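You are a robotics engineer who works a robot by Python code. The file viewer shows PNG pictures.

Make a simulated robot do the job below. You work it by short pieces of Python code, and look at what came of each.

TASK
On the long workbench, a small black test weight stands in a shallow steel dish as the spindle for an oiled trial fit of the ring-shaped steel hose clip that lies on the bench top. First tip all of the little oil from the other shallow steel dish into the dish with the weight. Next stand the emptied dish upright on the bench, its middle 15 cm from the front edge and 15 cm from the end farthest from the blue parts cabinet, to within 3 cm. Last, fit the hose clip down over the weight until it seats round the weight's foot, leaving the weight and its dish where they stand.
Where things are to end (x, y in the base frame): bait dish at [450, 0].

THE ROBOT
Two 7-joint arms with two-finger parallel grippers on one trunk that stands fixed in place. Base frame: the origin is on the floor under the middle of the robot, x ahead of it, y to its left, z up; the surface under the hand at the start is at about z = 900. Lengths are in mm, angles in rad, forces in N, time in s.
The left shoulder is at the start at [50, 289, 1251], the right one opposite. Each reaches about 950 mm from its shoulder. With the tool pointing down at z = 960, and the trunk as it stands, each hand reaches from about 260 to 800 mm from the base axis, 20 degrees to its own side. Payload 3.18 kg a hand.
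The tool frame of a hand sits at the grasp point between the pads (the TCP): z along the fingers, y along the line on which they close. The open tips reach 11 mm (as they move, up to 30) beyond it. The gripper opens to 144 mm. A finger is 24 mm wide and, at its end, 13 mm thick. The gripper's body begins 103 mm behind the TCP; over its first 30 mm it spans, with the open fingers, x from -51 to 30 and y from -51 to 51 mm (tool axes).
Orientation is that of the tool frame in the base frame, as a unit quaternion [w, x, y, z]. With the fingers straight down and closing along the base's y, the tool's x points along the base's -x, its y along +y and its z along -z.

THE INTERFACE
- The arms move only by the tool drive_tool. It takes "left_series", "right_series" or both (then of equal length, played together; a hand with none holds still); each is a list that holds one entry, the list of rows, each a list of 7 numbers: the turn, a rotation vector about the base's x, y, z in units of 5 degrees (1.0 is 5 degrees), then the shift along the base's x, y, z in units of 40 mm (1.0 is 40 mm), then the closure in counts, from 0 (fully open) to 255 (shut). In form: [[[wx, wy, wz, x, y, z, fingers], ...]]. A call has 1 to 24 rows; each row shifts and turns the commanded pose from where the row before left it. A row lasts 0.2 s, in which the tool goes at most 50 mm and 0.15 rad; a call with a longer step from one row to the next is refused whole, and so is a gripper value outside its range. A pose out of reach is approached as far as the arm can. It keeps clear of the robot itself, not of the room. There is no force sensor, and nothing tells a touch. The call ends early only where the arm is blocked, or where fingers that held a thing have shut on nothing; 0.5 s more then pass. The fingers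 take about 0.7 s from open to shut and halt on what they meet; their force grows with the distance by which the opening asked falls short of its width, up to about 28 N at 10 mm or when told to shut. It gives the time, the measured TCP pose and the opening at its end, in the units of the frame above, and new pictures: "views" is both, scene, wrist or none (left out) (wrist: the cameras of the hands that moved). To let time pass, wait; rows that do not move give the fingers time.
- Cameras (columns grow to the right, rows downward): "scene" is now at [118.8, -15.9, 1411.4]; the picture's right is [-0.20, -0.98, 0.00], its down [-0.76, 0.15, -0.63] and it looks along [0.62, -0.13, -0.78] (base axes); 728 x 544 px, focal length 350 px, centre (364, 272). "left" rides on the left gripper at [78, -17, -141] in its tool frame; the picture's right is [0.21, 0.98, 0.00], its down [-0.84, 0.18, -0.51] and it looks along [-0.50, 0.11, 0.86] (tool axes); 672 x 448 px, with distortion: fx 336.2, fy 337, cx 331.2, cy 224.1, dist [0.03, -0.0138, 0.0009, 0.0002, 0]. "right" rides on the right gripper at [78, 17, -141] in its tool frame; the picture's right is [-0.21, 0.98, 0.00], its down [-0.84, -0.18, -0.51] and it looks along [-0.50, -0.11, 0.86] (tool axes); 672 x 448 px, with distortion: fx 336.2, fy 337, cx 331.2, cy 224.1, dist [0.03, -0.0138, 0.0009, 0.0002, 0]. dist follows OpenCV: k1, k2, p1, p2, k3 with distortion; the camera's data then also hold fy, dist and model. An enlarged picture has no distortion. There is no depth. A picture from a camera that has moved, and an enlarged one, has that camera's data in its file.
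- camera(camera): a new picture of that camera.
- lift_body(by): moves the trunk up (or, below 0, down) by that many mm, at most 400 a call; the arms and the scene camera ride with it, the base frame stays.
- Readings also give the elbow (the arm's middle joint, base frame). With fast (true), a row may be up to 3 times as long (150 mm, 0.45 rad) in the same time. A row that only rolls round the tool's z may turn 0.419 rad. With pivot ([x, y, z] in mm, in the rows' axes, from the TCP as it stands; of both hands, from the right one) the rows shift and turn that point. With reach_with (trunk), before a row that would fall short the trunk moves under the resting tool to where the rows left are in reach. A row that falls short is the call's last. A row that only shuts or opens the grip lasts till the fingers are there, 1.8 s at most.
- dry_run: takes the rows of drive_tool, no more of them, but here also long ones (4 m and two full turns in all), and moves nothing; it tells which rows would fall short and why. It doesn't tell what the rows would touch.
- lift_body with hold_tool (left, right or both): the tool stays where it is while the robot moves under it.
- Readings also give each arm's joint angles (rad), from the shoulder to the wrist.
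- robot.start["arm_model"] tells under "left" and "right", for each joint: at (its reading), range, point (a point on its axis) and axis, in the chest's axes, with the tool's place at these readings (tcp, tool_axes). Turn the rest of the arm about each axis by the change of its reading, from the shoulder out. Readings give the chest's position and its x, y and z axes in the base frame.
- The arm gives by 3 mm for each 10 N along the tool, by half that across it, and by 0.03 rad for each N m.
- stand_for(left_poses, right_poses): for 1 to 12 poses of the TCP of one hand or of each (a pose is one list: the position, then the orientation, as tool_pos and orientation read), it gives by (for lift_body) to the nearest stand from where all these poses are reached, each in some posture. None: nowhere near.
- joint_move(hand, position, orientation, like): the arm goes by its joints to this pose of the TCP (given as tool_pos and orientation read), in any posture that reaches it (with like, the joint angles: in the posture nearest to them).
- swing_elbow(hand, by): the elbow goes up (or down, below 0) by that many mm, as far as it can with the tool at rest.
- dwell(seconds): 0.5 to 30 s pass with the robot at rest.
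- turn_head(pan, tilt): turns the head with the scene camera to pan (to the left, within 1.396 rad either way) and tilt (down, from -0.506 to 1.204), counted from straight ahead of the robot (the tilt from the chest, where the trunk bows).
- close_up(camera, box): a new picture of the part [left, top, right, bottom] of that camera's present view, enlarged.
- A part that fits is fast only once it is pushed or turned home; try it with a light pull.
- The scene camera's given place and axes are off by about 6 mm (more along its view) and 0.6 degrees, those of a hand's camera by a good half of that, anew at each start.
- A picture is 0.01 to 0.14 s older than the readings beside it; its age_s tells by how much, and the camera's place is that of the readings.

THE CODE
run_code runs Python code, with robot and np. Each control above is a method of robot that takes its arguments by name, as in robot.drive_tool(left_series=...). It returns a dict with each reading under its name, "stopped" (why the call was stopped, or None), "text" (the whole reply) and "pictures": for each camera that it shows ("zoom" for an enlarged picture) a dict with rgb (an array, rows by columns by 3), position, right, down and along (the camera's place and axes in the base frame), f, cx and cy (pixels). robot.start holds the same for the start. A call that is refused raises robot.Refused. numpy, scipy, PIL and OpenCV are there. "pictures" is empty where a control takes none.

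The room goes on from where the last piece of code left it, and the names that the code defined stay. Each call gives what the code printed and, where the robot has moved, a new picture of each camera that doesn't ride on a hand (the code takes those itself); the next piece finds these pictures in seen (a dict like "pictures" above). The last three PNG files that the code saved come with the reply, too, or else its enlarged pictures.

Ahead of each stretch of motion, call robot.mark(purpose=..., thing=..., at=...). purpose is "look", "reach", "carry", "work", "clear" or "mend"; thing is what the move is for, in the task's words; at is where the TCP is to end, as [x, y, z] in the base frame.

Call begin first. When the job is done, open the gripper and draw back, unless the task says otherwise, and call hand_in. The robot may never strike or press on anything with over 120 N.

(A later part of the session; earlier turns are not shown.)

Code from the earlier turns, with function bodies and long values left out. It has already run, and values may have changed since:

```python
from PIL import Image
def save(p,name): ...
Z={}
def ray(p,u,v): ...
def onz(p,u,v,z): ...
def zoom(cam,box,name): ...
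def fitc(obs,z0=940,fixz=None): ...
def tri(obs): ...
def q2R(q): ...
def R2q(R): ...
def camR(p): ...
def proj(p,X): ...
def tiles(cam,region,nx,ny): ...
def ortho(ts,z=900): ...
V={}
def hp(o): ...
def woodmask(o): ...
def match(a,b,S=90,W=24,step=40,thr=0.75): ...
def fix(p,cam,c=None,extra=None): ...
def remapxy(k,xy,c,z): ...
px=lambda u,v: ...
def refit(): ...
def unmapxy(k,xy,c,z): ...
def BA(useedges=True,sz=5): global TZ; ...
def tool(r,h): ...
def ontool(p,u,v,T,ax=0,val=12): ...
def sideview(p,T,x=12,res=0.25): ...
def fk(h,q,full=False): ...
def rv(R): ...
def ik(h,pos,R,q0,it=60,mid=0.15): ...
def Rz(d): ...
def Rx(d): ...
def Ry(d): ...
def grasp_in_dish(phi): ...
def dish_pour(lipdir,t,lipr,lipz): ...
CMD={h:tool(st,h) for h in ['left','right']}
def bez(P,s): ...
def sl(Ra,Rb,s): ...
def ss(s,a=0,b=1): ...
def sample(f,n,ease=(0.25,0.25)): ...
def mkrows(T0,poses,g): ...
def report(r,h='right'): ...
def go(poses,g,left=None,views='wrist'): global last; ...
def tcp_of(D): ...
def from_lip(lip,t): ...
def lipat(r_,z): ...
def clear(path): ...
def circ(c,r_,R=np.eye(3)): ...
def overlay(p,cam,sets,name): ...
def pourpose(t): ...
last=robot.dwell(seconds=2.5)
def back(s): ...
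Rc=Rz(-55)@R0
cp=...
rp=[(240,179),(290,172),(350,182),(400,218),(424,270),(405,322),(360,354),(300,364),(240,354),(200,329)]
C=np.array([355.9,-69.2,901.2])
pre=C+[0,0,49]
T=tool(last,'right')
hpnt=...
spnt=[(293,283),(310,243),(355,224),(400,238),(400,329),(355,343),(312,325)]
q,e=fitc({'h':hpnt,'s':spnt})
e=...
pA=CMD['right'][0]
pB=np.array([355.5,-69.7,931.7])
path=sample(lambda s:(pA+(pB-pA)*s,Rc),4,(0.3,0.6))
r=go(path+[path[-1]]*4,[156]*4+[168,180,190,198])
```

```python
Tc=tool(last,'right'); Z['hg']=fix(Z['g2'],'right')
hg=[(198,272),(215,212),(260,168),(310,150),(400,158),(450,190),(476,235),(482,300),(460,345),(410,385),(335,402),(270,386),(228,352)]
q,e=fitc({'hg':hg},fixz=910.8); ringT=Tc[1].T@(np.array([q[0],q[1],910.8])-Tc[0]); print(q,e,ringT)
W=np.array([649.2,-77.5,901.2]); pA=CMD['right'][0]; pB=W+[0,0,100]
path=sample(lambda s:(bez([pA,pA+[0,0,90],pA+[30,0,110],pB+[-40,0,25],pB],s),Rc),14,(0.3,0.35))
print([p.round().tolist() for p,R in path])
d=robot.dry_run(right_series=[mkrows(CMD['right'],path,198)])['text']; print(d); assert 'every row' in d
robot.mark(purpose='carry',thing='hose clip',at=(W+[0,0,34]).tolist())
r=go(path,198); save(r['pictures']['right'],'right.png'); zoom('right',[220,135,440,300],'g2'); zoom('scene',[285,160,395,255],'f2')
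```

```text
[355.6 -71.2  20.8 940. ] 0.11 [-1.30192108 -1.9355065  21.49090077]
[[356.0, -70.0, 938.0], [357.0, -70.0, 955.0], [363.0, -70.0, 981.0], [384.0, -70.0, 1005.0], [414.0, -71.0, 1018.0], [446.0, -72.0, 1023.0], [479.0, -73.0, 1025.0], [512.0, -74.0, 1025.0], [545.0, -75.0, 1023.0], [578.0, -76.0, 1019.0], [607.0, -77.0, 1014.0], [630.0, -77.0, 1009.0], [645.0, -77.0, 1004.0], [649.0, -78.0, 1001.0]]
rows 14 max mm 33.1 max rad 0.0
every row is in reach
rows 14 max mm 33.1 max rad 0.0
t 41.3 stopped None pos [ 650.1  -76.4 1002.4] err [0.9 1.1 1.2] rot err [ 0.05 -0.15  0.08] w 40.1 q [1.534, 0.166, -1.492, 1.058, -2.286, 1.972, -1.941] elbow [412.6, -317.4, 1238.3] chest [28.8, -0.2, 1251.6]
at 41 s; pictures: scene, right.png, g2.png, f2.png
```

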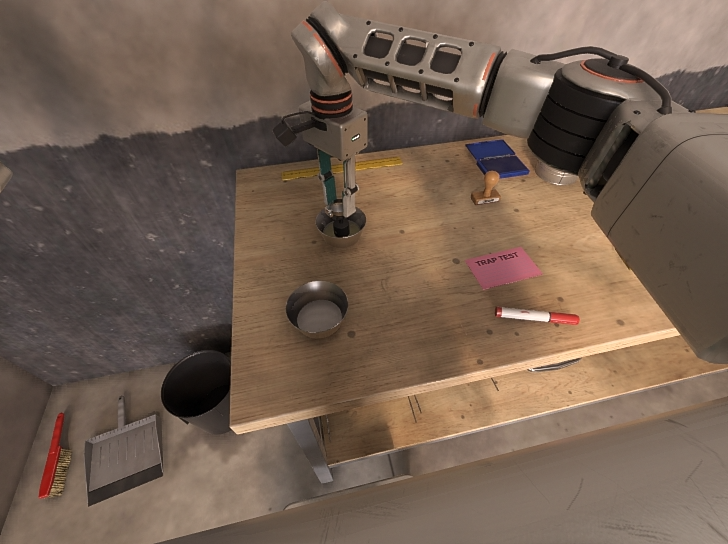

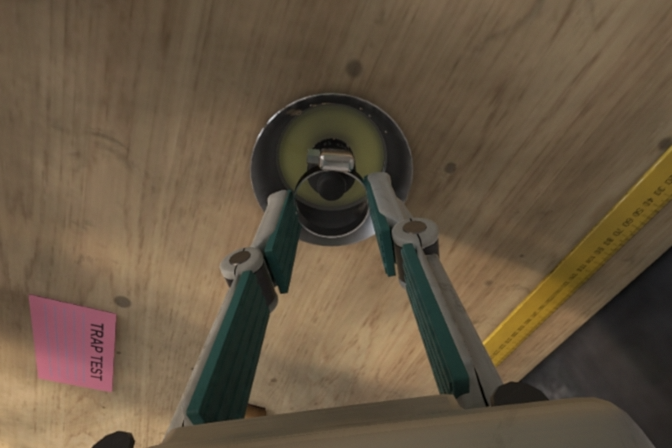

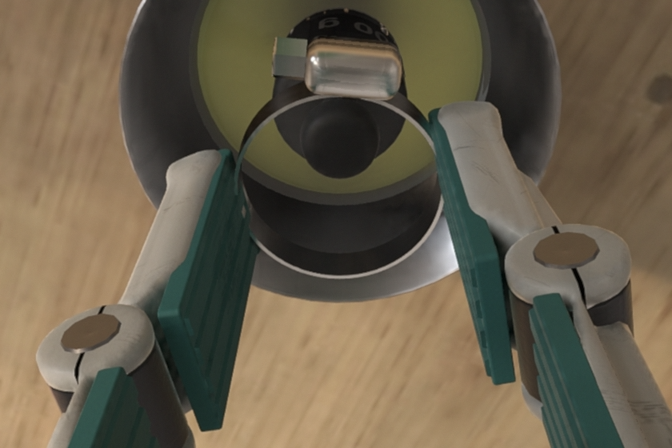

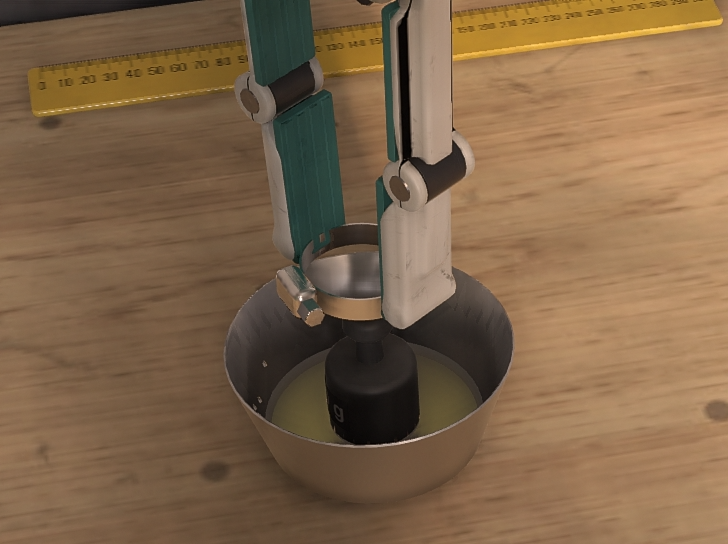

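```python
T=tool(last,'right'); Z['h']=fix(Z['g2'],'right'); Z['s']=fix(Z['f2'],'scene')
ringW=T[0]+T[1]@ringT; print('ring pred',ringW)
print('ring h',fitc({'h':[(237,165),(255,125),(300,98),(385,104),(425,130),(443,210),(415,255),(380,273),(340,280),(295,272),(255,242)]},fixz=ringW[2]))
print('rim h',fitc({'h':[(143,0),(126,45),(119,100),(130,165),(155,212),(260,288),(345,302),(400,294),(450,274),(538,182),(561,100),(555,45),(535,0)]},fixz=941.3))
print('knob h',onz(Z['h'],340,141,952.9))
print('rim s',fitc({'s':[(224,355),(238,312),(265,286),(470,275),(500,303),(514,345),(495,395),(450,430),(380,446),(300,437),(245,403)]},fixz=941.3))
sets=[(circ(ringW,20.8),(255,0,0)),(circ(W+[0,0,40.1],51.3),(0,255,0)),(circ(W+[0,0,31.5],16.4),(0,255,255)),(circ(W+[0,0,3],16.4),(0,255,255))]
zoom('scene',[315,190,370,240],'f3'); zoom('right',[240,85,420,250],'g3')
overlay(Z['f3'],'scene',sets,'o1.png'); overlay(Z['g3'],'right',sets,'o2.png')
```

```text
ring pred [649.32213388 -78.55941124 980.90507345]
ring h (array([648.8, -77.9,  20.9, 940. ]), np.float64(0.29))
rim h (array([649.2, -79.1,  51.6, 940. ]), np.float64(0.23))
knob h [649.53338857 -79.27057043 952.9       ]
rim s (array([648.7, -77.6,  51.6, 940. ]), np.float64(0.32))
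at 41 s; pictures: g3.png, o1.png, o2.png
```

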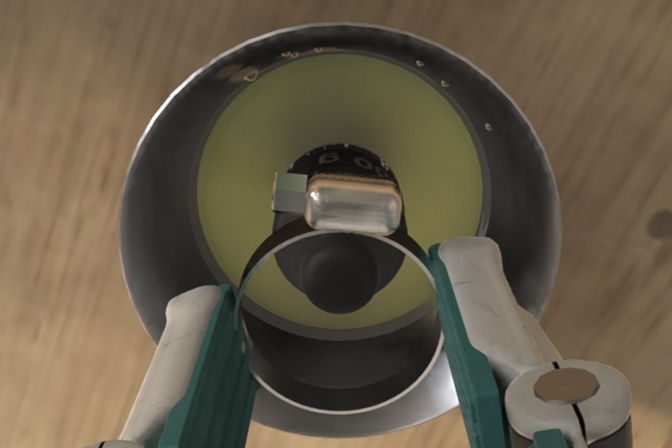

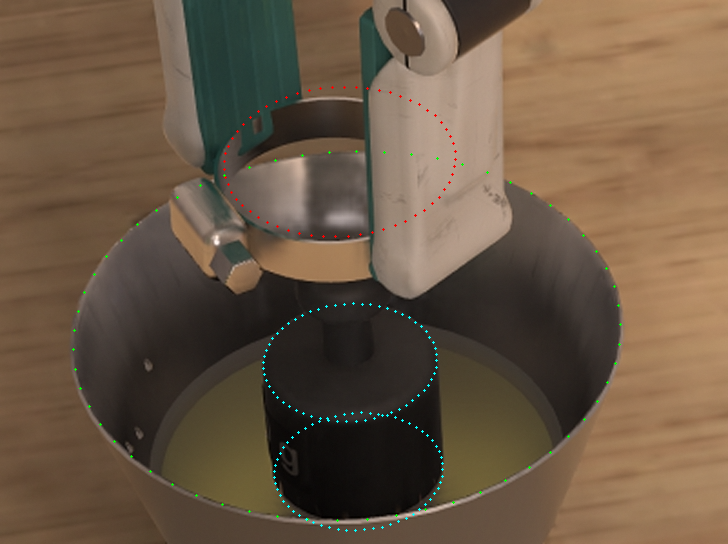

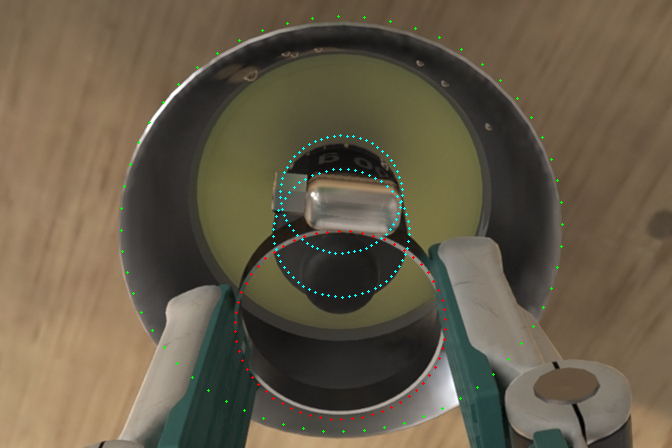

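```python
robot.mark(purpose='work',thing='hose clip, fitted down over the weight',at=[650.5,-77.2,935.3])
pA=CMD['right'][0]; pB=np.array([pA[0]+0.6,pA[1]-0.6,966.0])
r=go(sample(lambda s:(pA+(pB-pA)*s,Rc),5,(0.4,0.5)),198)
zoom('scene',[315,196,370,246],'f3'); zoom('right',[230,90,435,280],'g3')
T=tool(last,'right'); ringW=T[0]+T[1]@ringT; print(ringW)
sets[0]=(circ(ringW,20.8),(255,0,0)); overlay(Z['g3'],'right',sets,'o2.png')
```

```text
rows 5 max mm 10.4 max rad 0.0
t 42.7 stopped None pos [650.6 -76.9 964.5] err [ 0.8  1.2 -1.5] rot err [ 0.05 -0.15  0.08] w 40.1 q [1.464, 0.164, -1.473, 1.054, -2.332, 1.936, -1.927] elbow [414.1, -319.5, 1216.1] chest [28.7, -0.2, 1251.4]
[649.82213388 -79.05941124 943.00507345]
at 43 s; pictures: scene, f3.png, g3.png, o2.png
```

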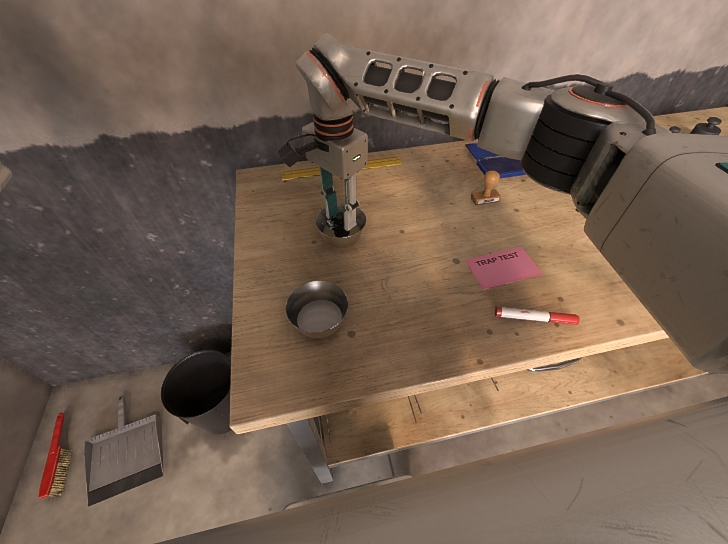

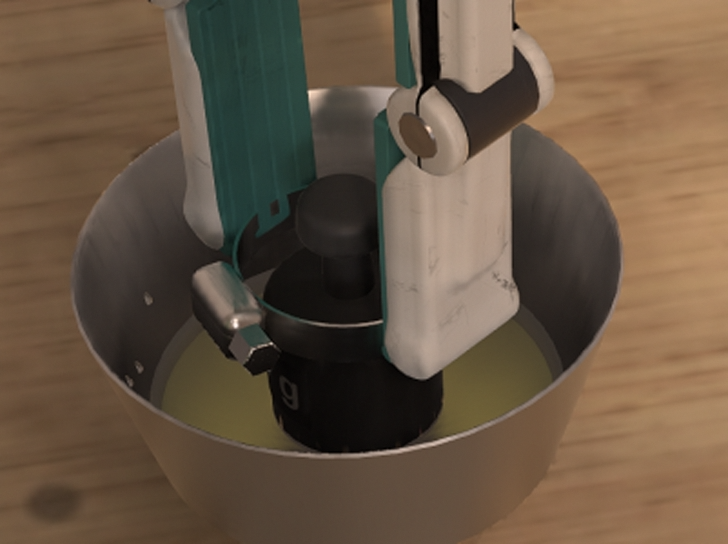

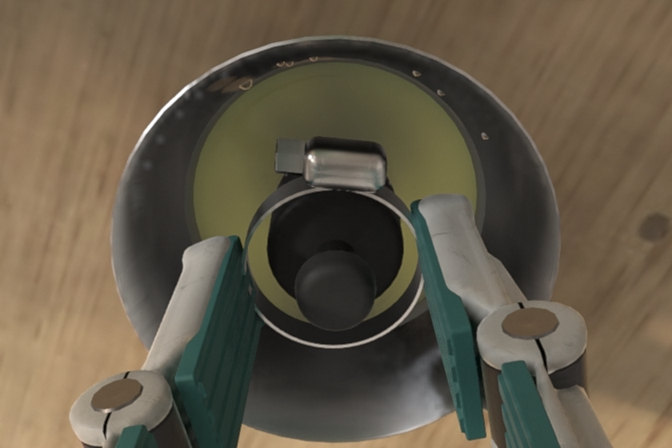

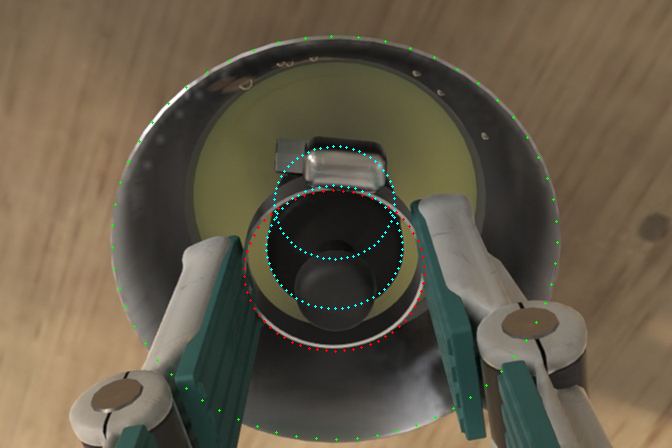

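```python
pA=CMD['right'][0]; pB=np.array([pA[0],pA[1]+0.2,936.0])
r=go(sample(lambda s:(pA+(pB-pA)*s,Rc),6,(0.3,0.65)),198)
zoom('scene',[315,196,370,246],'f3'); zoom('right',[215,100,450,300],'g3')
T=tool(last,'right'); ringW=T[0]+T[1]@ringT; print(ringW)
sets[0]=(circ(ringW,20.8),(255,0,0)); overlay(Z['g3'],'right',sets,'o2.png')
```

```text
rows 6 max mm 7.5 max rad 0.0
t 44.1 stopped None pos [650.8 -78.4 936.3] err [ 1.  -0.5  0.3] rot err [ 0.05 -0.15  0.08] w 40.1 q [1.419, 0.161, -1.48, 1.038, -2.337, 1.881, -1.911] elbow [409.4, -315.8, 1197.6] chest [28.6, -0.1, 1251.4]
[650.02213388 -80.55941124 914.80507345]
at 44 s; pictures: scene, f3.png, g3.png, o2.png
```

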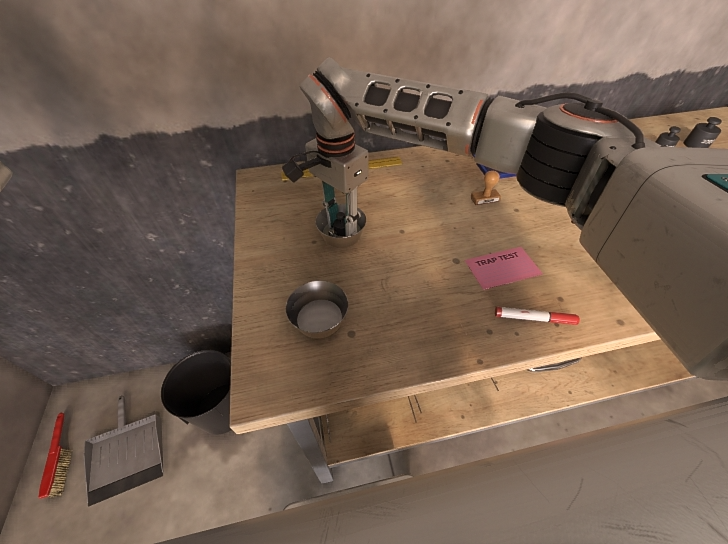

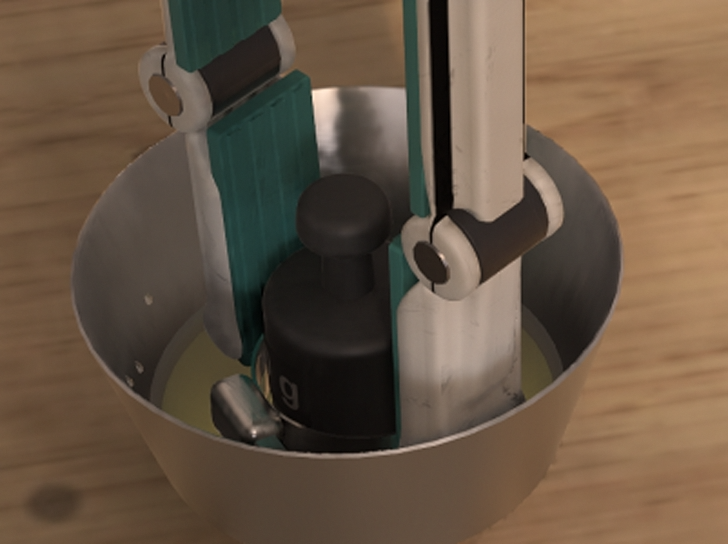

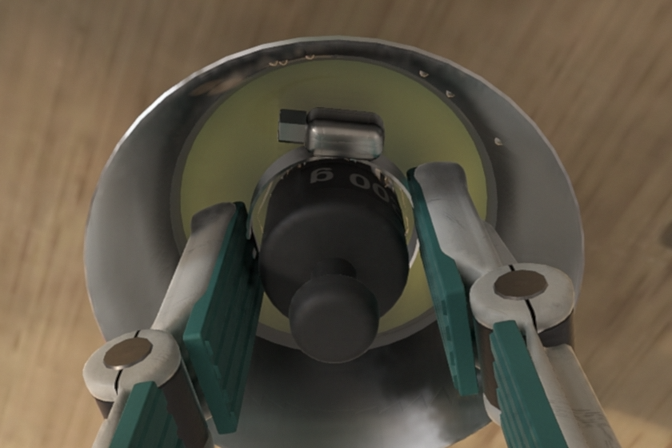

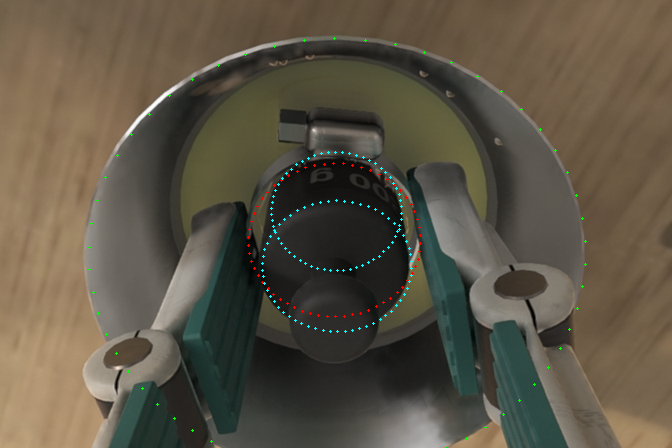

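```python
pA=CMD['right'][0]; pB=pA+[-0.3,0.9,-1.3]
r=go([((pA+pB)/2,Rc),(pB,Rc),(pB,Rc),(pB,Rc),(pB,Rc)],[198,198,198,174,174])
zoom('scene',[315,196,370,246],'f3'); zoom('right',[215,100,450,300],'g3')
```

```text
rows 5 max mm 0.8 max rad 0.0
t 45.6 stopped None pos [650.4 -77.4 933.4] err [ 0.9 -0.4 -1.3] rot err [ 0.05 -0.15  0.08] w 45.8 q [1.415, 0.159, -1.478, 1.04, -2.337, 1.878, -1.906] elbow [411.9, -314.6, 1197.7] chest [28.7, -0.2, 1251.4]
at 46 s; pictures: scene, f3.png, g3.png
```

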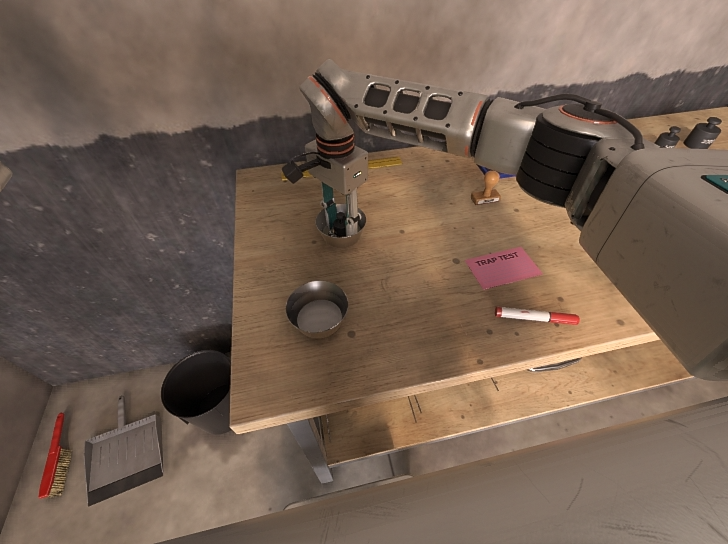

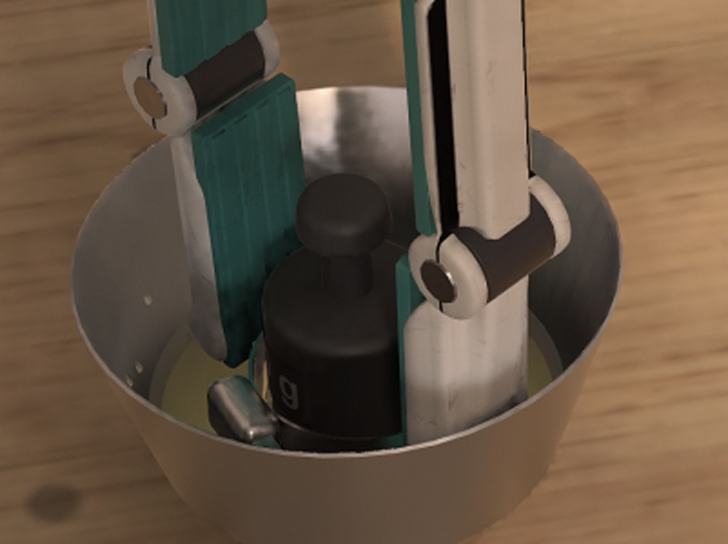

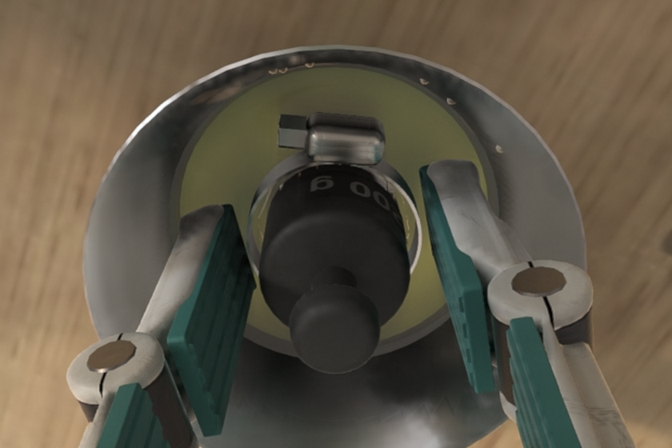

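```python
pA=CMD['right'][0]; pB=pA+[-45,-10,165]
robot.mark(purpose='clear',thing='hose clip',at=pB.round(1).tolist())
def outp(s):
    if s<0.35: return pA+[0,0,62*s/0.35],Rc
    return bez([pA+[0,0,62],pA+[0,0,120],pB],(s-0.35)/0.65),Rc
path=sample(outp,12,(0.6,0.3)); gr=[np.interp(p[2]-pA[2],[70,160],[174,0]) for p,R in path]
r=go(path,gr); save(r['pictures']['right'],'right.png')
u,v=proj(fix(r['pictures']['right'],'right'),W+[0,0,20])[0]
zoom('scene',[308,196,376,250],'f3'); zoom('right',[int(u-75),int(v-62),int(u+75),int(v+62)],'g3'); zoom('scene',[272,272,364,346],'f4')
```

```text
rows 12 max mm 22.0 max rad 0.0
t 48.4 stopped None pos [ 605.3  -87.9 1100.6] err [ 0.8 -0.9  0.9] rot err [ 0.26 -0.    0.23] w 143.6 q [1.682, 0.267, -1.461, 1.281, -2.251, 2.149, -1.902] elbow [408.4, -357.2, 1292.8] chest [28.7, -0.1, 1251.1]
at 48 s; pictures: scene, f3.png, g3.png, f4.png
```

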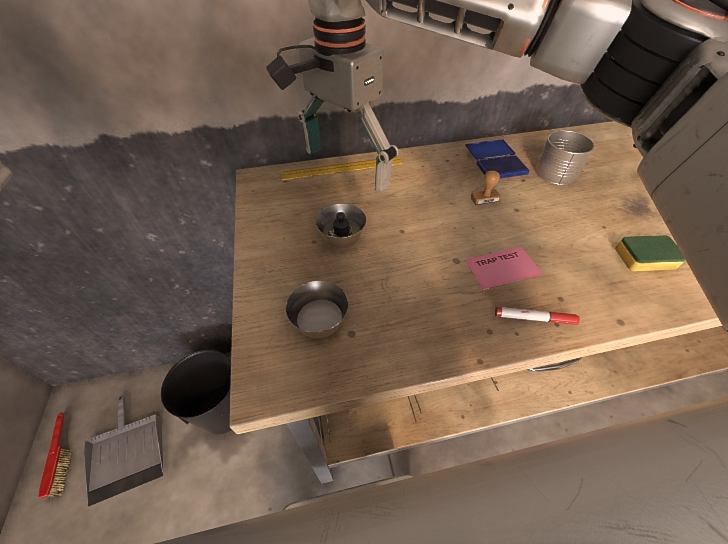

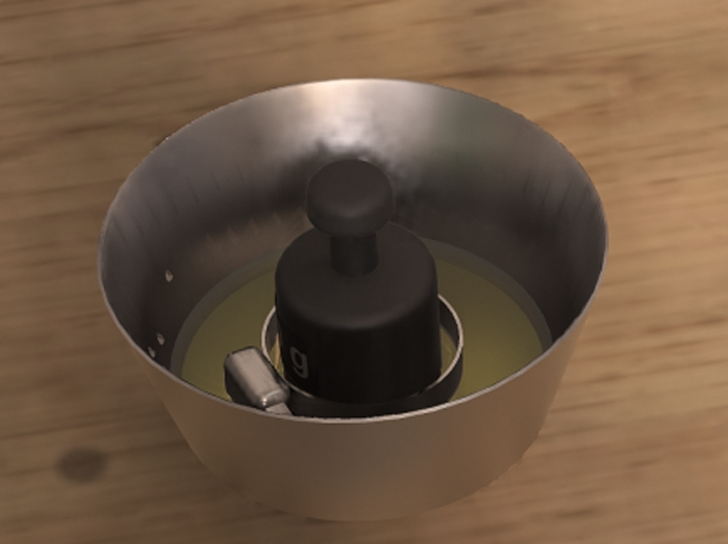

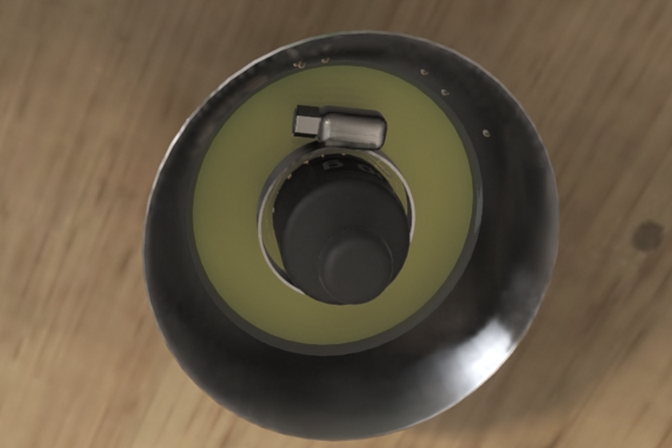

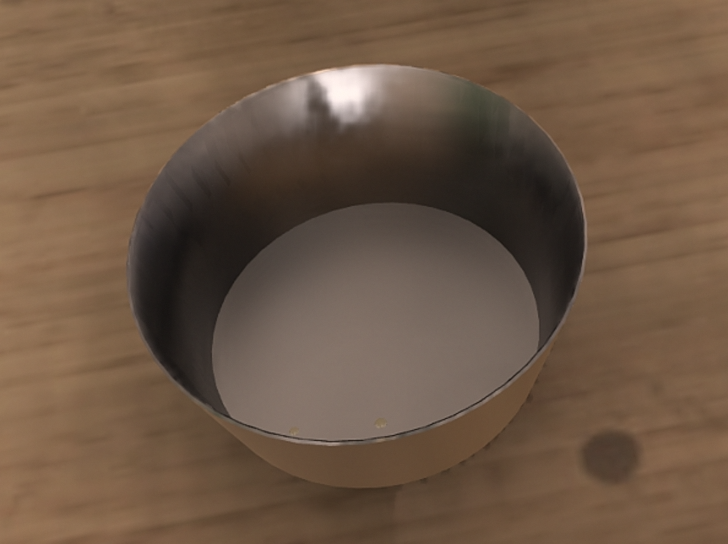

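```python
Z['d']=fix(Z['f4'],'scene'); Z['s']=fix(Z['f3'],'scene'); Z['h']=fix(Z['g3'],'right')
print('emptied dish',fitc({'d':[(127,265),(155,182),(230,108),(365,64),(470,83),(555,146),(588,235),(560,322),(480,400),(350,444),(240,423),(160,357)]},fixz=941.2))
print('weight dish',fitc({'s':[(97,260),(125,182),(200,118),(350,79),(480,100),(575,163),(609,245),(580,317),(490,387),(350,421),(220,398),(130,337)]},fixz=941.3))
print('clip top',fitc({'s':[(262,338),(275,307),(290,386),(360,406),(420,395),(455,365),(464,338),(442,298)],'h':[(258,225),(270,262),(300,291),(413,215),(404,182),(385,158),(275,176)]}))
ts_=tiles('scene',[220,140,620,440],3,3); Image.fromarray(ortho([fix(t,'scene') for t in ts_],901)).save('final.png')
```

```text
emptied dish (array([451.4,  -2.8,  51.2, 940. ]), np.float64(0.42))
weight dish (array([649.1, -77.2,  51.2, 940. ]), np.float64(0.36))
clip top (array([649.1, -78. ,  20.7, 914.8]), np.float64(0.39))
at 48 s; pictures: final.png
```

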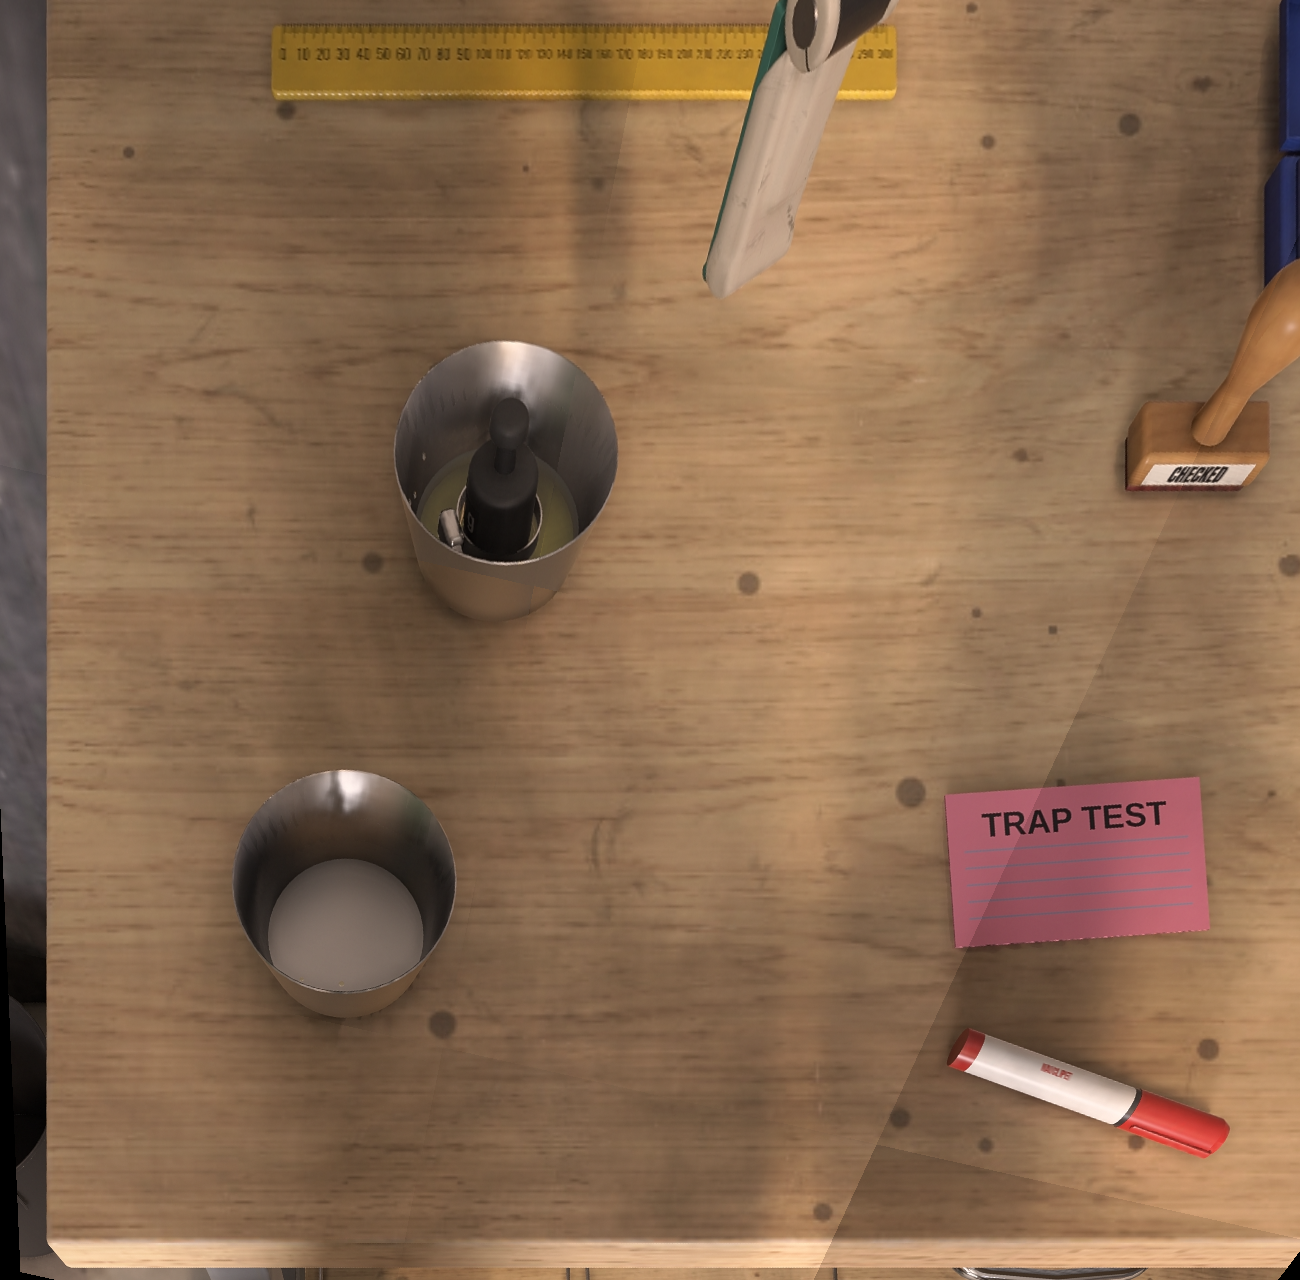

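Request:
hand_in()

```text
Handed in.
```

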